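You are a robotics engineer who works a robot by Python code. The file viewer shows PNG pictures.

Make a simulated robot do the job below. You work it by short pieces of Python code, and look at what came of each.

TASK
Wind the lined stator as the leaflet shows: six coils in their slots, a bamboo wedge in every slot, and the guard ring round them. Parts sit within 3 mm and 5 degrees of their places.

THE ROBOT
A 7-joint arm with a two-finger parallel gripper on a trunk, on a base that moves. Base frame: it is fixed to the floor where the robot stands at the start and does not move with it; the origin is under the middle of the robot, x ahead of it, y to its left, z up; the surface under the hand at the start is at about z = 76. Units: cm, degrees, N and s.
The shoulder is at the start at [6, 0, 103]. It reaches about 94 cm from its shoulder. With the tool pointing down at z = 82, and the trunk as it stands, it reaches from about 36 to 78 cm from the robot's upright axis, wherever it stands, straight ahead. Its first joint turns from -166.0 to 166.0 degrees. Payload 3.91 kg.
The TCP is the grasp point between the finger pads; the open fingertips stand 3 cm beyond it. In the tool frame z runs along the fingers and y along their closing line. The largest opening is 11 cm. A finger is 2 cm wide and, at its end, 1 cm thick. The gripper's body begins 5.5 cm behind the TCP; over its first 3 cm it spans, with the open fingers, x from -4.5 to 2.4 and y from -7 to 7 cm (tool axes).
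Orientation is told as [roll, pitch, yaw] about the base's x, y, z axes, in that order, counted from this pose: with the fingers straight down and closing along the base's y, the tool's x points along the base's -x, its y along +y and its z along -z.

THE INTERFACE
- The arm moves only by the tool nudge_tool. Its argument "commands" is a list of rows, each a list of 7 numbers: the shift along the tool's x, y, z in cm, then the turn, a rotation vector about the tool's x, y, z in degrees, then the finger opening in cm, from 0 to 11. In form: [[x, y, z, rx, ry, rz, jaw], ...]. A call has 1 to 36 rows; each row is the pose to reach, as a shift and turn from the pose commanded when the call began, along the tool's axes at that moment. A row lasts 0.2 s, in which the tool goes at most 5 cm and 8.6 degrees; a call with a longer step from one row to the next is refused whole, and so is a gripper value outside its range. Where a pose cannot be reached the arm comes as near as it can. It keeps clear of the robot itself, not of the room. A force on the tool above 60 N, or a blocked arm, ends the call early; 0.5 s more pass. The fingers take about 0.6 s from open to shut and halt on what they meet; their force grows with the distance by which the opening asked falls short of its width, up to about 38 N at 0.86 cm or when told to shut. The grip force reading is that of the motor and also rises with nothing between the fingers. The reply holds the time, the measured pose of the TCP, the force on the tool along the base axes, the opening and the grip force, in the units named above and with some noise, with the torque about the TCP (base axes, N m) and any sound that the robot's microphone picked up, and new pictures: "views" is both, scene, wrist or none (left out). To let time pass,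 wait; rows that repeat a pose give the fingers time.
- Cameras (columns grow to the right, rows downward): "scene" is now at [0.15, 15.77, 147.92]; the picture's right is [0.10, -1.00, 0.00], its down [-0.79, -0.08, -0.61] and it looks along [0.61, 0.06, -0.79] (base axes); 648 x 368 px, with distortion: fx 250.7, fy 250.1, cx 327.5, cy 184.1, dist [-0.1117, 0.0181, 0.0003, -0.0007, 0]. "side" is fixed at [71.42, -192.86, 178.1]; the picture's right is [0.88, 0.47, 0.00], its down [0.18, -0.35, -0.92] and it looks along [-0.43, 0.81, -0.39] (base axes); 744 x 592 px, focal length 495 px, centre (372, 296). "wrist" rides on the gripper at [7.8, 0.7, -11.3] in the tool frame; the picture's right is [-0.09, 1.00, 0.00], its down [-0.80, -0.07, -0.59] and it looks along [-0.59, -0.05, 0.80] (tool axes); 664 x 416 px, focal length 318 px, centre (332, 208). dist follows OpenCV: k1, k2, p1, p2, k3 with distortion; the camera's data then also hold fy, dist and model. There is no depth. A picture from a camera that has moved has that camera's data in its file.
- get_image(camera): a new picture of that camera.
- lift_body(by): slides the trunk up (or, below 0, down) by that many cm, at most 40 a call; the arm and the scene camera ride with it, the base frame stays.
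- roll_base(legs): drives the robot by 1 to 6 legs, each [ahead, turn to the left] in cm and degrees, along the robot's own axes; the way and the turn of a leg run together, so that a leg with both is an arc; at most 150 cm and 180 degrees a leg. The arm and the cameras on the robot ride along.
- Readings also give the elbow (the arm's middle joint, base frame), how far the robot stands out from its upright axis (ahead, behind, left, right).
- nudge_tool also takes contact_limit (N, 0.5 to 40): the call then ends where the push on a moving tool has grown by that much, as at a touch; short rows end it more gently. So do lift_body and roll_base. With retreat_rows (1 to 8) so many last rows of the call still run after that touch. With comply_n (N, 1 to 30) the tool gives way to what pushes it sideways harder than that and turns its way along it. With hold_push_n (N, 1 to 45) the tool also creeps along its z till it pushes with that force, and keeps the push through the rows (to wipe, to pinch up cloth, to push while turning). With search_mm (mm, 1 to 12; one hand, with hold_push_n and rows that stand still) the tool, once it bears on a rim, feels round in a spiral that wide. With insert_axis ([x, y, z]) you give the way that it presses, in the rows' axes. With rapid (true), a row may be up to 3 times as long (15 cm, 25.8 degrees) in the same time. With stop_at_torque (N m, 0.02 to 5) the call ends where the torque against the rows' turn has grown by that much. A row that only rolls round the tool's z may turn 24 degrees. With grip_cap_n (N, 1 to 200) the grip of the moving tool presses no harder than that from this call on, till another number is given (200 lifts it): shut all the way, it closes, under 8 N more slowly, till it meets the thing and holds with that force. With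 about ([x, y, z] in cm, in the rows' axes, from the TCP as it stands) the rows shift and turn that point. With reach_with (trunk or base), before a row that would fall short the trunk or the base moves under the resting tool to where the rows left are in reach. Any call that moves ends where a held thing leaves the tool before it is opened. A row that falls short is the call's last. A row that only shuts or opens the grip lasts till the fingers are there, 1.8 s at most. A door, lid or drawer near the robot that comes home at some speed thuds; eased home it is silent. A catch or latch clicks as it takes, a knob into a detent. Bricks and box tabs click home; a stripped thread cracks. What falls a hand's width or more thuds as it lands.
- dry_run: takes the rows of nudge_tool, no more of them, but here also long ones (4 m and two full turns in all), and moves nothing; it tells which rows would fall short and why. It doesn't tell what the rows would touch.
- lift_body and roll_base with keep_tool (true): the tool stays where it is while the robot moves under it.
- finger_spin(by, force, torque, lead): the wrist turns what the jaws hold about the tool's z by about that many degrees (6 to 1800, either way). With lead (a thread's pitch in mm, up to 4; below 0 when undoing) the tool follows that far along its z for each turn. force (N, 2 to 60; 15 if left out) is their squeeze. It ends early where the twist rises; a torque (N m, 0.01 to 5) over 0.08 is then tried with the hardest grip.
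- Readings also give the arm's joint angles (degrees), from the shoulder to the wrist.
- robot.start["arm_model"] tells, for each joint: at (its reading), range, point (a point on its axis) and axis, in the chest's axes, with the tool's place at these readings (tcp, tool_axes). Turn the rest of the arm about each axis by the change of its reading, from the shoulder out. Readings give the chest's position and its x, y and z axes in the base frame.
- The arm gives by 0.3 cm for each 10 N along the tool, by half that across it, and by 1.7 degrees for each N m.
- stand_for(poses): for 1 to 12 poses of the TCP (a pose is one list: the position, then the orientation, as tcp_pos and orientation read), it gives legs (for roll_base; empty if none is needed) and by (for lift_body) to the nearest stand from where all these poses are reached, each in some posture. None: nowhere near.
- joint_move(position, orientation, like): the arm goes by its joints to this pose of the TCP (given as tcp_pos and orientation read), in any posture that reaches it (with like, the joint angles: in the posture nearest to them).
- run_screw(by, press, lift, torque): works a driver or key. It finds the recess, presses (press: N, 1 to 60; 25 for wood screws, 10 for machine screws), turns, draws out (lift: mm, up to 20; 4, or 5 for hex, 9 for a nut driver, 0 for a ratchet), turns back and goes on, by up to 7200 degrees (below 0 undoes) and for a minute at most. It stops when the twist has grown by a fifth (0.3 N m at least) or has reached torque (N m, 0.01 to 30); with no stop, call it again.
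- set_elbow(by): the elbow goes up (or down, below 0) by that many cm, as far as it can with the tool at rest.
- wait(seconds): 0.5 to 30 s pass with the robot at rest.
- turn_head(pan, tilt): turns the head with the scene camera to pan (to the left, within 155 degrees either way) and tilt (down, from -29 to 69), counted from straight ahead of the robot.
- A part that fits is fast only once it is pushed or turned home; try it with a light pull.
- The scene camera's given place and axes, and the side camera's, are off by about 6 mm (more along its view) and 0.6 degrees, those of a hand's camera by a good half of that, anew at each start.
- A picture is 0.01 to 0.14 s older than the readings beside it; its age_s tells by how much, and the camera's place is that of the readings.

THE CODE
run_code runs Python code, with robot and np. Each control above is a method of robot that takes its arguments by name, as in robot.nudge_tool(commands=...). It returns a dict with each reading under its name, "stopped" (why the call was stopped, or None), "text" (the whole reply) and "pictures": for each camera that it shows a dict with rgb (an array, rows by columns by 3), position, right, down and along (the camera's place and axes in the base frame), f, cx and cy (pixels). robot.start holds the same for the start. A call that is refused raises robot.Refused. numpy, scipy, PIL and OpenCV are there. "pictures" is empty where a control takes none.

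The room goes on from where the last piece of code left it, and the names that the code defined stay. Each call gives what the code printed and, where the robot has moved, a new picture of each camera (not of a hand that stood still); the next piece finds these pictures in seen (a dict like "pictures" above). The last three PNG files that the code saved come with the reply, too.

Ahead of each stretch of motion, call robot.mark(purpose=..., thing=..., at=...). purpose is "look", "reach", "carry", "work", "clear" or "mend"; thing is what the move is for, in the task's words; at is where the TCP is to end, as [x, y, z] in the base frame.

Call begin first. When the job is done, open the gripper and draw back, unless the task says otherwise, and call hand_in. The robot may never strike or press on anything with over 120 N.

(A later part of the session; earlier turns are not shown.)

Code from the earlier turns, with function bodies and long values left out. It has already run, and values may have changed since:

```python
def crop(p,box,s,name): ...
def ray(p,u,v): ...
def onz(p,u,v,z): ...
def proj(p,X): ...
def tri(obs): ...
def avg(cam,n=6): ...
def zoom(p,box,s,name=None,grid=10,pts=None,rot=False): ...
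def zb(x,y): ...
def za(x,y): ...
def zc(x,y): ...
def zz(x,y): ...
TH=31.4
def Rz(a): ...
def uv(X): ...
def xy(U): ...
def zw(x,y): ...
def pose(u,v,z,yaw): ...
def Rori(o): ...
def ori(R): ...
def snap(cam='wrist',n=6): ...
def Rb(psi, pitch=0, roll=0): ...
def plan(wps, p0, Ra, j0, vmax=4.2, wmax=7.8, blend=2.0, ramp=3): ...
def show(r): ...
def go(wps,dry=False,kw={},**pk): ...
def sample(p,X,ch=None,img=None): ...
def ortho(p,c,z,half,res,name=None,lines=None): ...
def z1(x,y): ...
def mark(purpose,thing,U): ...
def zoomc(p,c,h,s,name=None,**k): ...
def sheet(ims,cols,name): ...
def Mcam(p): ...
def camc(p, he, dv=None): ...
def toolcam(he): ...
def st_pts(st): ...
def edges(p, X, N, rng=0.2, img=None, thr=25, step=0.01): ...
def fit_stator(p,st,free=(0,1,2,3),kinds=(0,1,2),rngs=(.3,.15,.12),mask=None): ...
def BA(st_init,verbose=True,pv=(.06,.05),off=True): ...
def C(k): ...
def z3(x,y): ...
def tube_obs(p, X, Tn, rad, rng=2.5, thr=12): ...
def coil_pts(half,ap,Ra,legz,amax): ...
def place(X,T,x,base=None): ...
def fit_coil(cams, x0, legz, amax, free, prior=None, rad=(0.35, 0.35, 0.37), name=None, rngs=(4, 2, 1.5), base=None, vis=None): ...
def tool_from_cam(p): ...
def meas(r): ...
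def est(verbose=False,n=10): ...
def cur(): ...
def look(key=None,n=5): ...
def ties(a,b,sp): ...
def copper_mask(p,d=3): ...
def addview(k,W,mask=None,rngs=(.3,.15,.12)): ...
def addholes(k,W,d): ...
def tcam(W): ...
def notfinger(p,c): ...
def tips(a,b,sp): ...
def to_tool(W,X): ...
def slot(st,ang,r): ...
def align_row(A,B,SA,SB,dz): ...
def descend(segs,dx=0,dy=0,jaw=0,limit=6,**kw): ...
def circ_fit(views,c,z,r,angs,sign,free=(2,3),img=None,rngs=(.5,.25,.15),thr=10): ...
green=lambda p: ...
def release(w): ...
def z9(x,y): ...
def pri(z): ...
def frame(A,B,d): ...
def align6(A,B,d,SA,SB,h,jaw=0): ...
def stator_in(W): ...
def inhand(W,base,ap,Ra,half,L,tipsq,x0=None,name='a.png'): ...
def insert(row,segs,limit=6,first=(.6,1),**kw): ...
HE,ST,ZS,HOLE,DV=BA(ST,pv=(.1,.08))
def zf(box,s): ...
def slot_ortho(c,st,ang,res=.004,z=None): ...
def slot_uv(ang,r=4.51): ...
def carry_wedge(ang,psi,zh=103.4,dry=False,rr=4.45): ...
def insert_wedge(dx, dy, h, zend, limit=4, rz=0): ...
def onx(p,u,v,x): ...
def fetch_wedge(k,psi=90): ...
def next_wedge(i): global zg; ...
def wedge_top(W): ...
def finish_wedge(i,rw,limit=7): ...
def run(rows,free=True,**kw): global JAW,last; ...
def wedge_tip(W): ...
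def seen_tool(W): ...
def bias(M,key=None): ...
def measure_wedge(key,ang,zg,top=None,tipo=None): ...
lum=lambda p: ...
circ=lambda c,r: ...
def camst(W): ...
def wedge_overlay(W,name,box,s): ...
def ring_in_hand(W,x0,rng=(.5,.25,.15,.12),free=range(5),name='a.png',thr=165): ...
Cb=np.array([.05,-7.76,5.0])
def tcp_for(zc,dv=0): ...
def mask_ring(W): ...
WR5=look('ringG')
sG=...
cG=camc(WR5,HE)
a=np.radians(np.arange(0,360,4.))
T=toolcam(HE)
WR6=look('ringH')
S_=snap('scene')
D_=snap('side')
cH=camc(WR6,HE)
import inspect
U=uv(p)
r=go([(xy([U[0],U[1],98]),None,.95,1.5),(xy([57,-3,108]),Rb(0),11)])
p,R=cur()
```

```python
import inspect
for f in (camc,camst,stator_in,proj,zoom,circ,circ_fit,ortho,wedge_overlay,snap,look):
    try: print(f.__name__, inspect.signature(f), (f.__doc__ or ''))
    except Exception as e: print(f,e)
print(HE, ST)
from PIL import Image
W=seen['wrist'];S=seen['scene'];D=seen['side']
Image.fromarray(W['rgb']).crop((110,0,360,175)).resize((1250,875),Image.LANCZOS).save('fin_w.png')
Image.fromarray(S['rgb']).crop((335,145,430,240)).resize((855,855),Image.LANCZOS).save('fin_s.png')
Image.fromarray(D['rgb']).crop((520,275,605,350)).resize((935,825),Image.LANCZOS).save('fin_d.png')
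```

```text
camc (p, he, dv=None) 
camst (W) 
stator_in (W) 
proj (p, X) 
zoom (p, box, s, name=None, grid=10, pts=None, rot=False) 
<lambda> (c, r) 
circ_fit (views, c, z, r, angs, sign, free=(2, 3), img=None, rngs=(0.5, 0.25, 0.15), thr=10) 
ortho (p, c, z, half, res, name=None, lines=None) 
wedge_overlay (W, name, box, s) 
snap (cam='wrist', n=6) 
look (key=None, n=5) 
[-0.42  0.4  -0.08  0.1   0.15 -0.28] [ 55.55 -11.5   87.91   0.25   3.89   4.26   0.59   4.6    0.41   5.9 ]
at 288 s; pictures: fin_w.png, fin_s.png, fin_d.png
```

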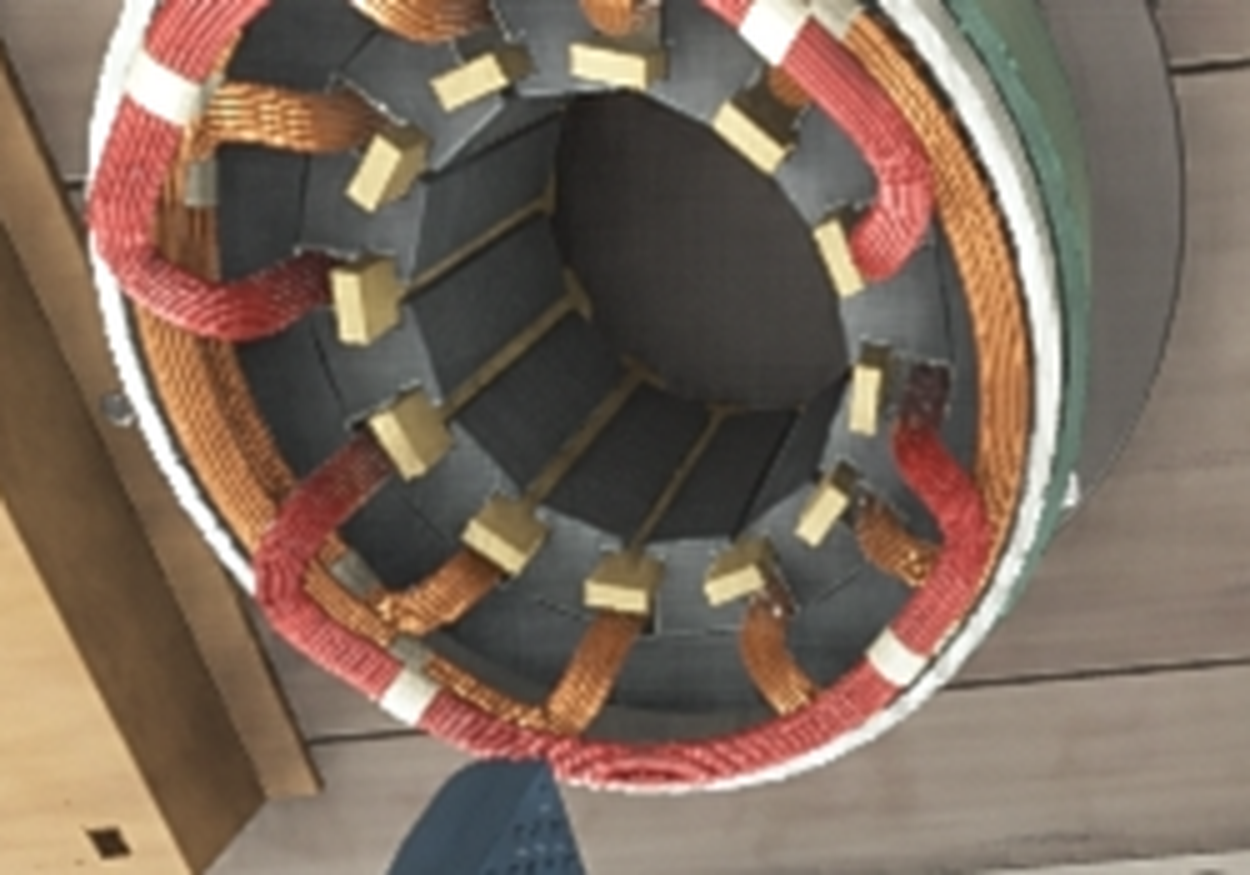

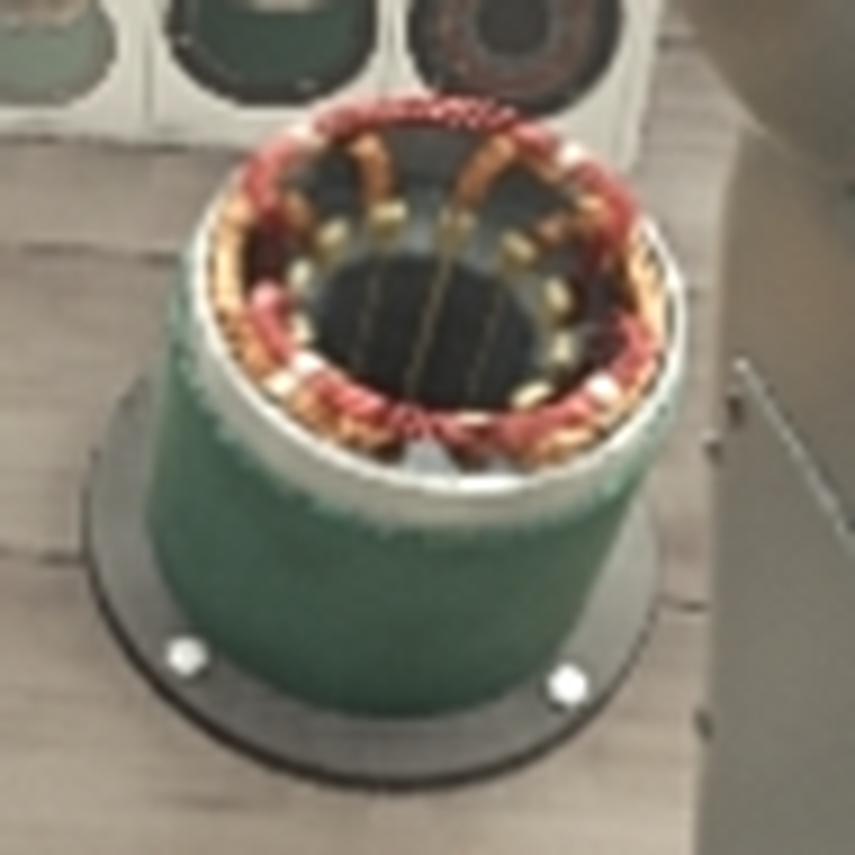

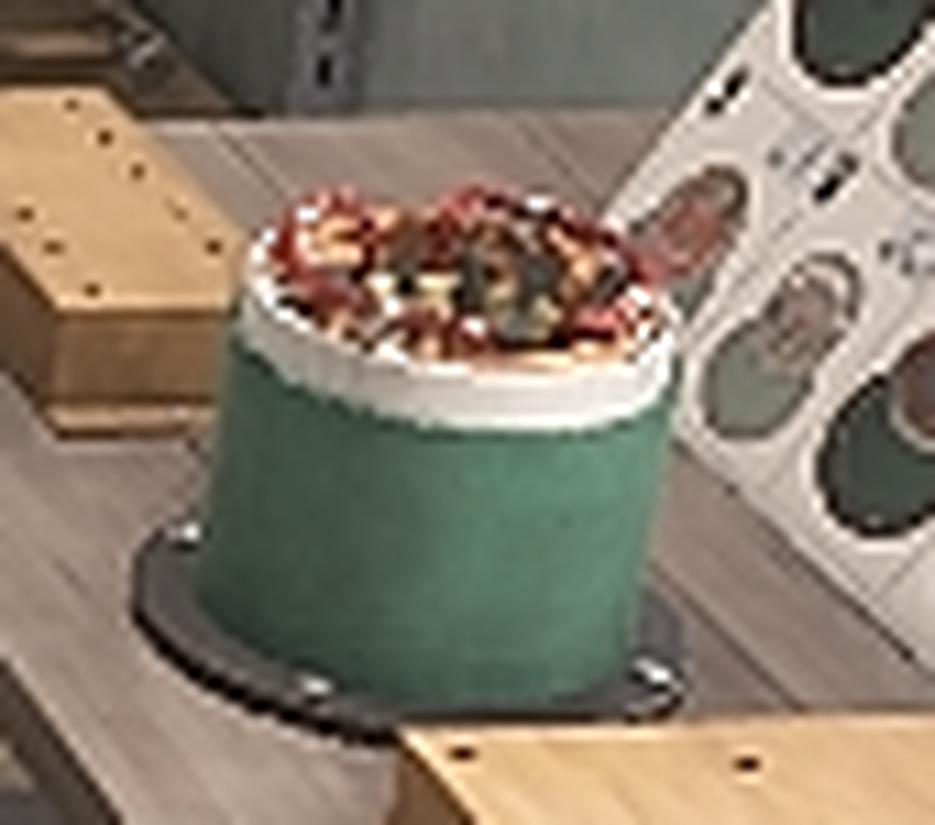

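```python
import cv2
W=snap('wrist',6)
Cw=camc(W,HE)
print(type(Cw), list(Cw.keys()) if hasattr(Cw,'keys') else '')
a=np.radians(np.arange(0,361,3))
def ring(r,z): return np.array([xy([ST[0]+r*np.cos(t),ST[1]+r*np.sin(t),z]) for t in a])
def ringb(r,z): return np.array([[ST[0]+r*np.cos(t),ST[1]+r*np.sin(t),z] for t in a])
print(proj(Cw,ring(7.95,90.87))[:2], proj(Cw,ringb(7.95,90.87))[:2])
try:
    print(stator_in(W))
except Exception as e: print('err',e)
```

```text
<class 'dict'> ['position', 'right', 'down', 'along', 'f', 'cx', 'cy', 'age_s', 'rgb', '_sd']
[[250.32 157.85]
 [254.37 157.43]] [[-203.64   11.36]
 [-196.32   14.06]]
[ 55.52 -11.51  87.93   0.47   3.89   4.26   0.59   4.6    0.41   5.9 ]
at 288 s; pictures: none, as the robot has not moved
```

```python
def ov(C,box,s,curves,name):
    im=np.array(Image.fromarray(np.asarray(C['rgb']).astype(np.uint8)).crop(box).resize(((box[2]-box[0])*s,(box[3]-box[1])*s),Image.BICUBIC))
    for X,col in curves:
        q=(proj(C,X)-np.array(box[:2])+.5)*s-.5
        for x,y in q: cv2.circle(im,(int(round(x)),int(round(y))),1,col,-1)
    Image.fromarray(im).save(name)
ov(Cw,(115,0,350,170),5,[(ring(7.95,90.87),(0,0,255)),(ring(7.63,90.87),(255,0,255)),(ring(8.47,88.7),(255,255,0))],'ov_w.png')
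Sx=snap('scene',8)
ov(Sx,(345,148,420,215),12,[(ring(7.8,90.87),(0,0,255)),(ring(8.08,88.7),(255,255,0))],'ov_s.png')
# measure the outer edge of the white top along radial lines in the wrist picture
from scipy.ndimage import map_coordinates
img=np.asarray(Cw['rgb']).astype(float).min(2)
for d in range(0,360,15):
    t=np.radians(d); rs=np.arange(7.2,8.5,.02)
    X=np.array([xy([ST[0]+r*np.cos(t),ST[1]+r*np.sin(t),90.87]) for r in rs]); q=proj(Cw,X)
    if q[:,1].min()<1: continue
    v=map_coordinates(img,[q[:,1],q[:,0]],order=1)
    if v.max()<190: print(d,'hidden');continue
    k=v.argmax();h=(v.max()+100)/2
    i=k
    while i>0 and v[i]>h:i-=1
    j=k
    while j<len(v)-1 and v[j]>h:j+=1
    print(d,round(rs[i],2),round(rs[j],2))
```

```text
0 hidden
15 7.62 7.94
30 7.56 7.94
45 7.58 7.94
60 7.58 7.96
75 7.56 7.92
90 7.6 8.02
105 7.6 7.98
120 7.6 8.0
240 7.88 8.06
255 7.7 8.04
270 7.68 8.02
285 7.68 8.04
300 hidden
315 7.2 8.06
330 hidden
345 hidden
at 288 s; pictures: ov_w.png, ov_s.png
```

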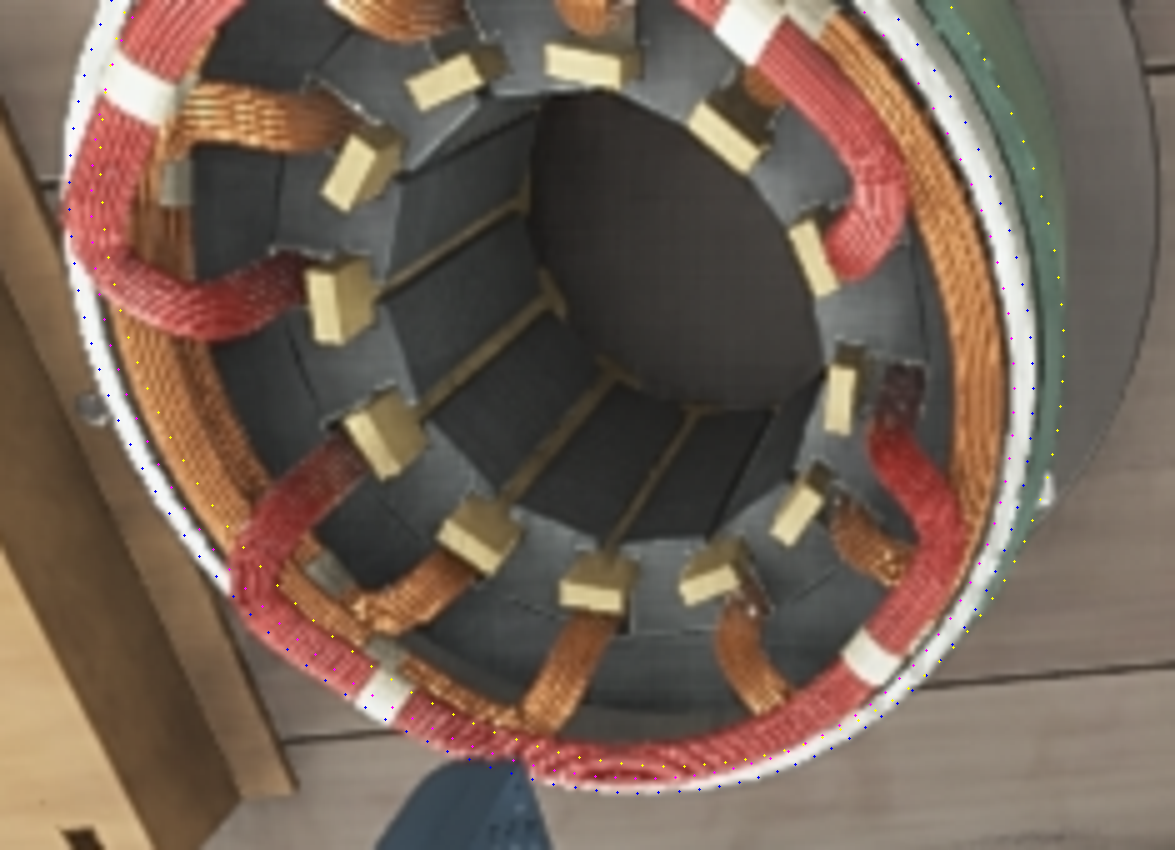

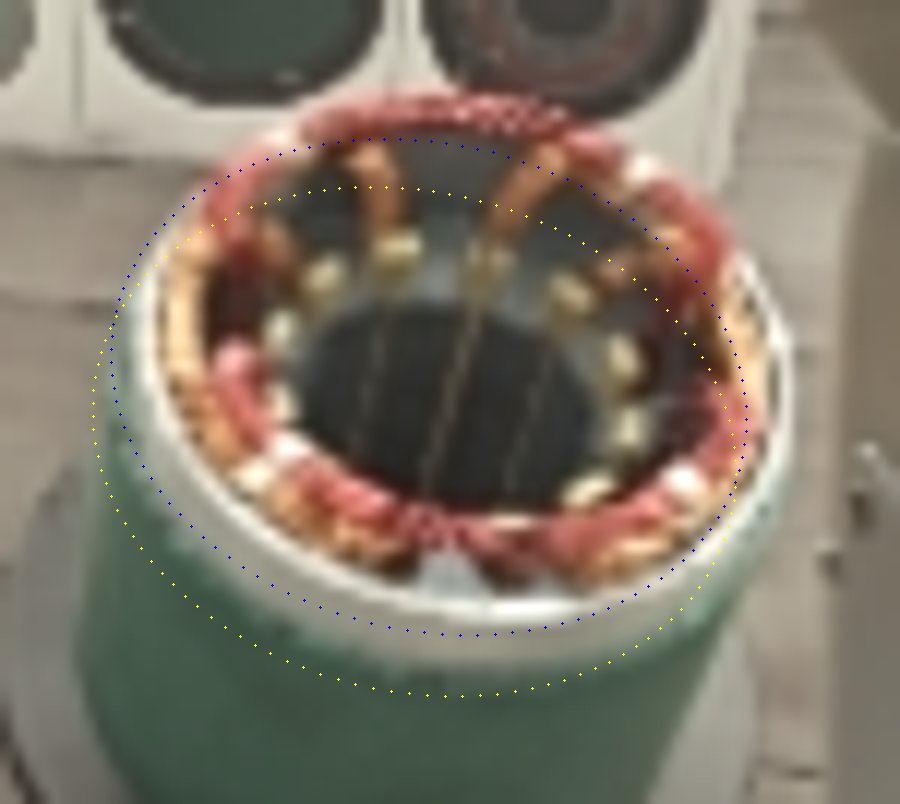

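Request:
hand_in()

```text
Handed in.
```

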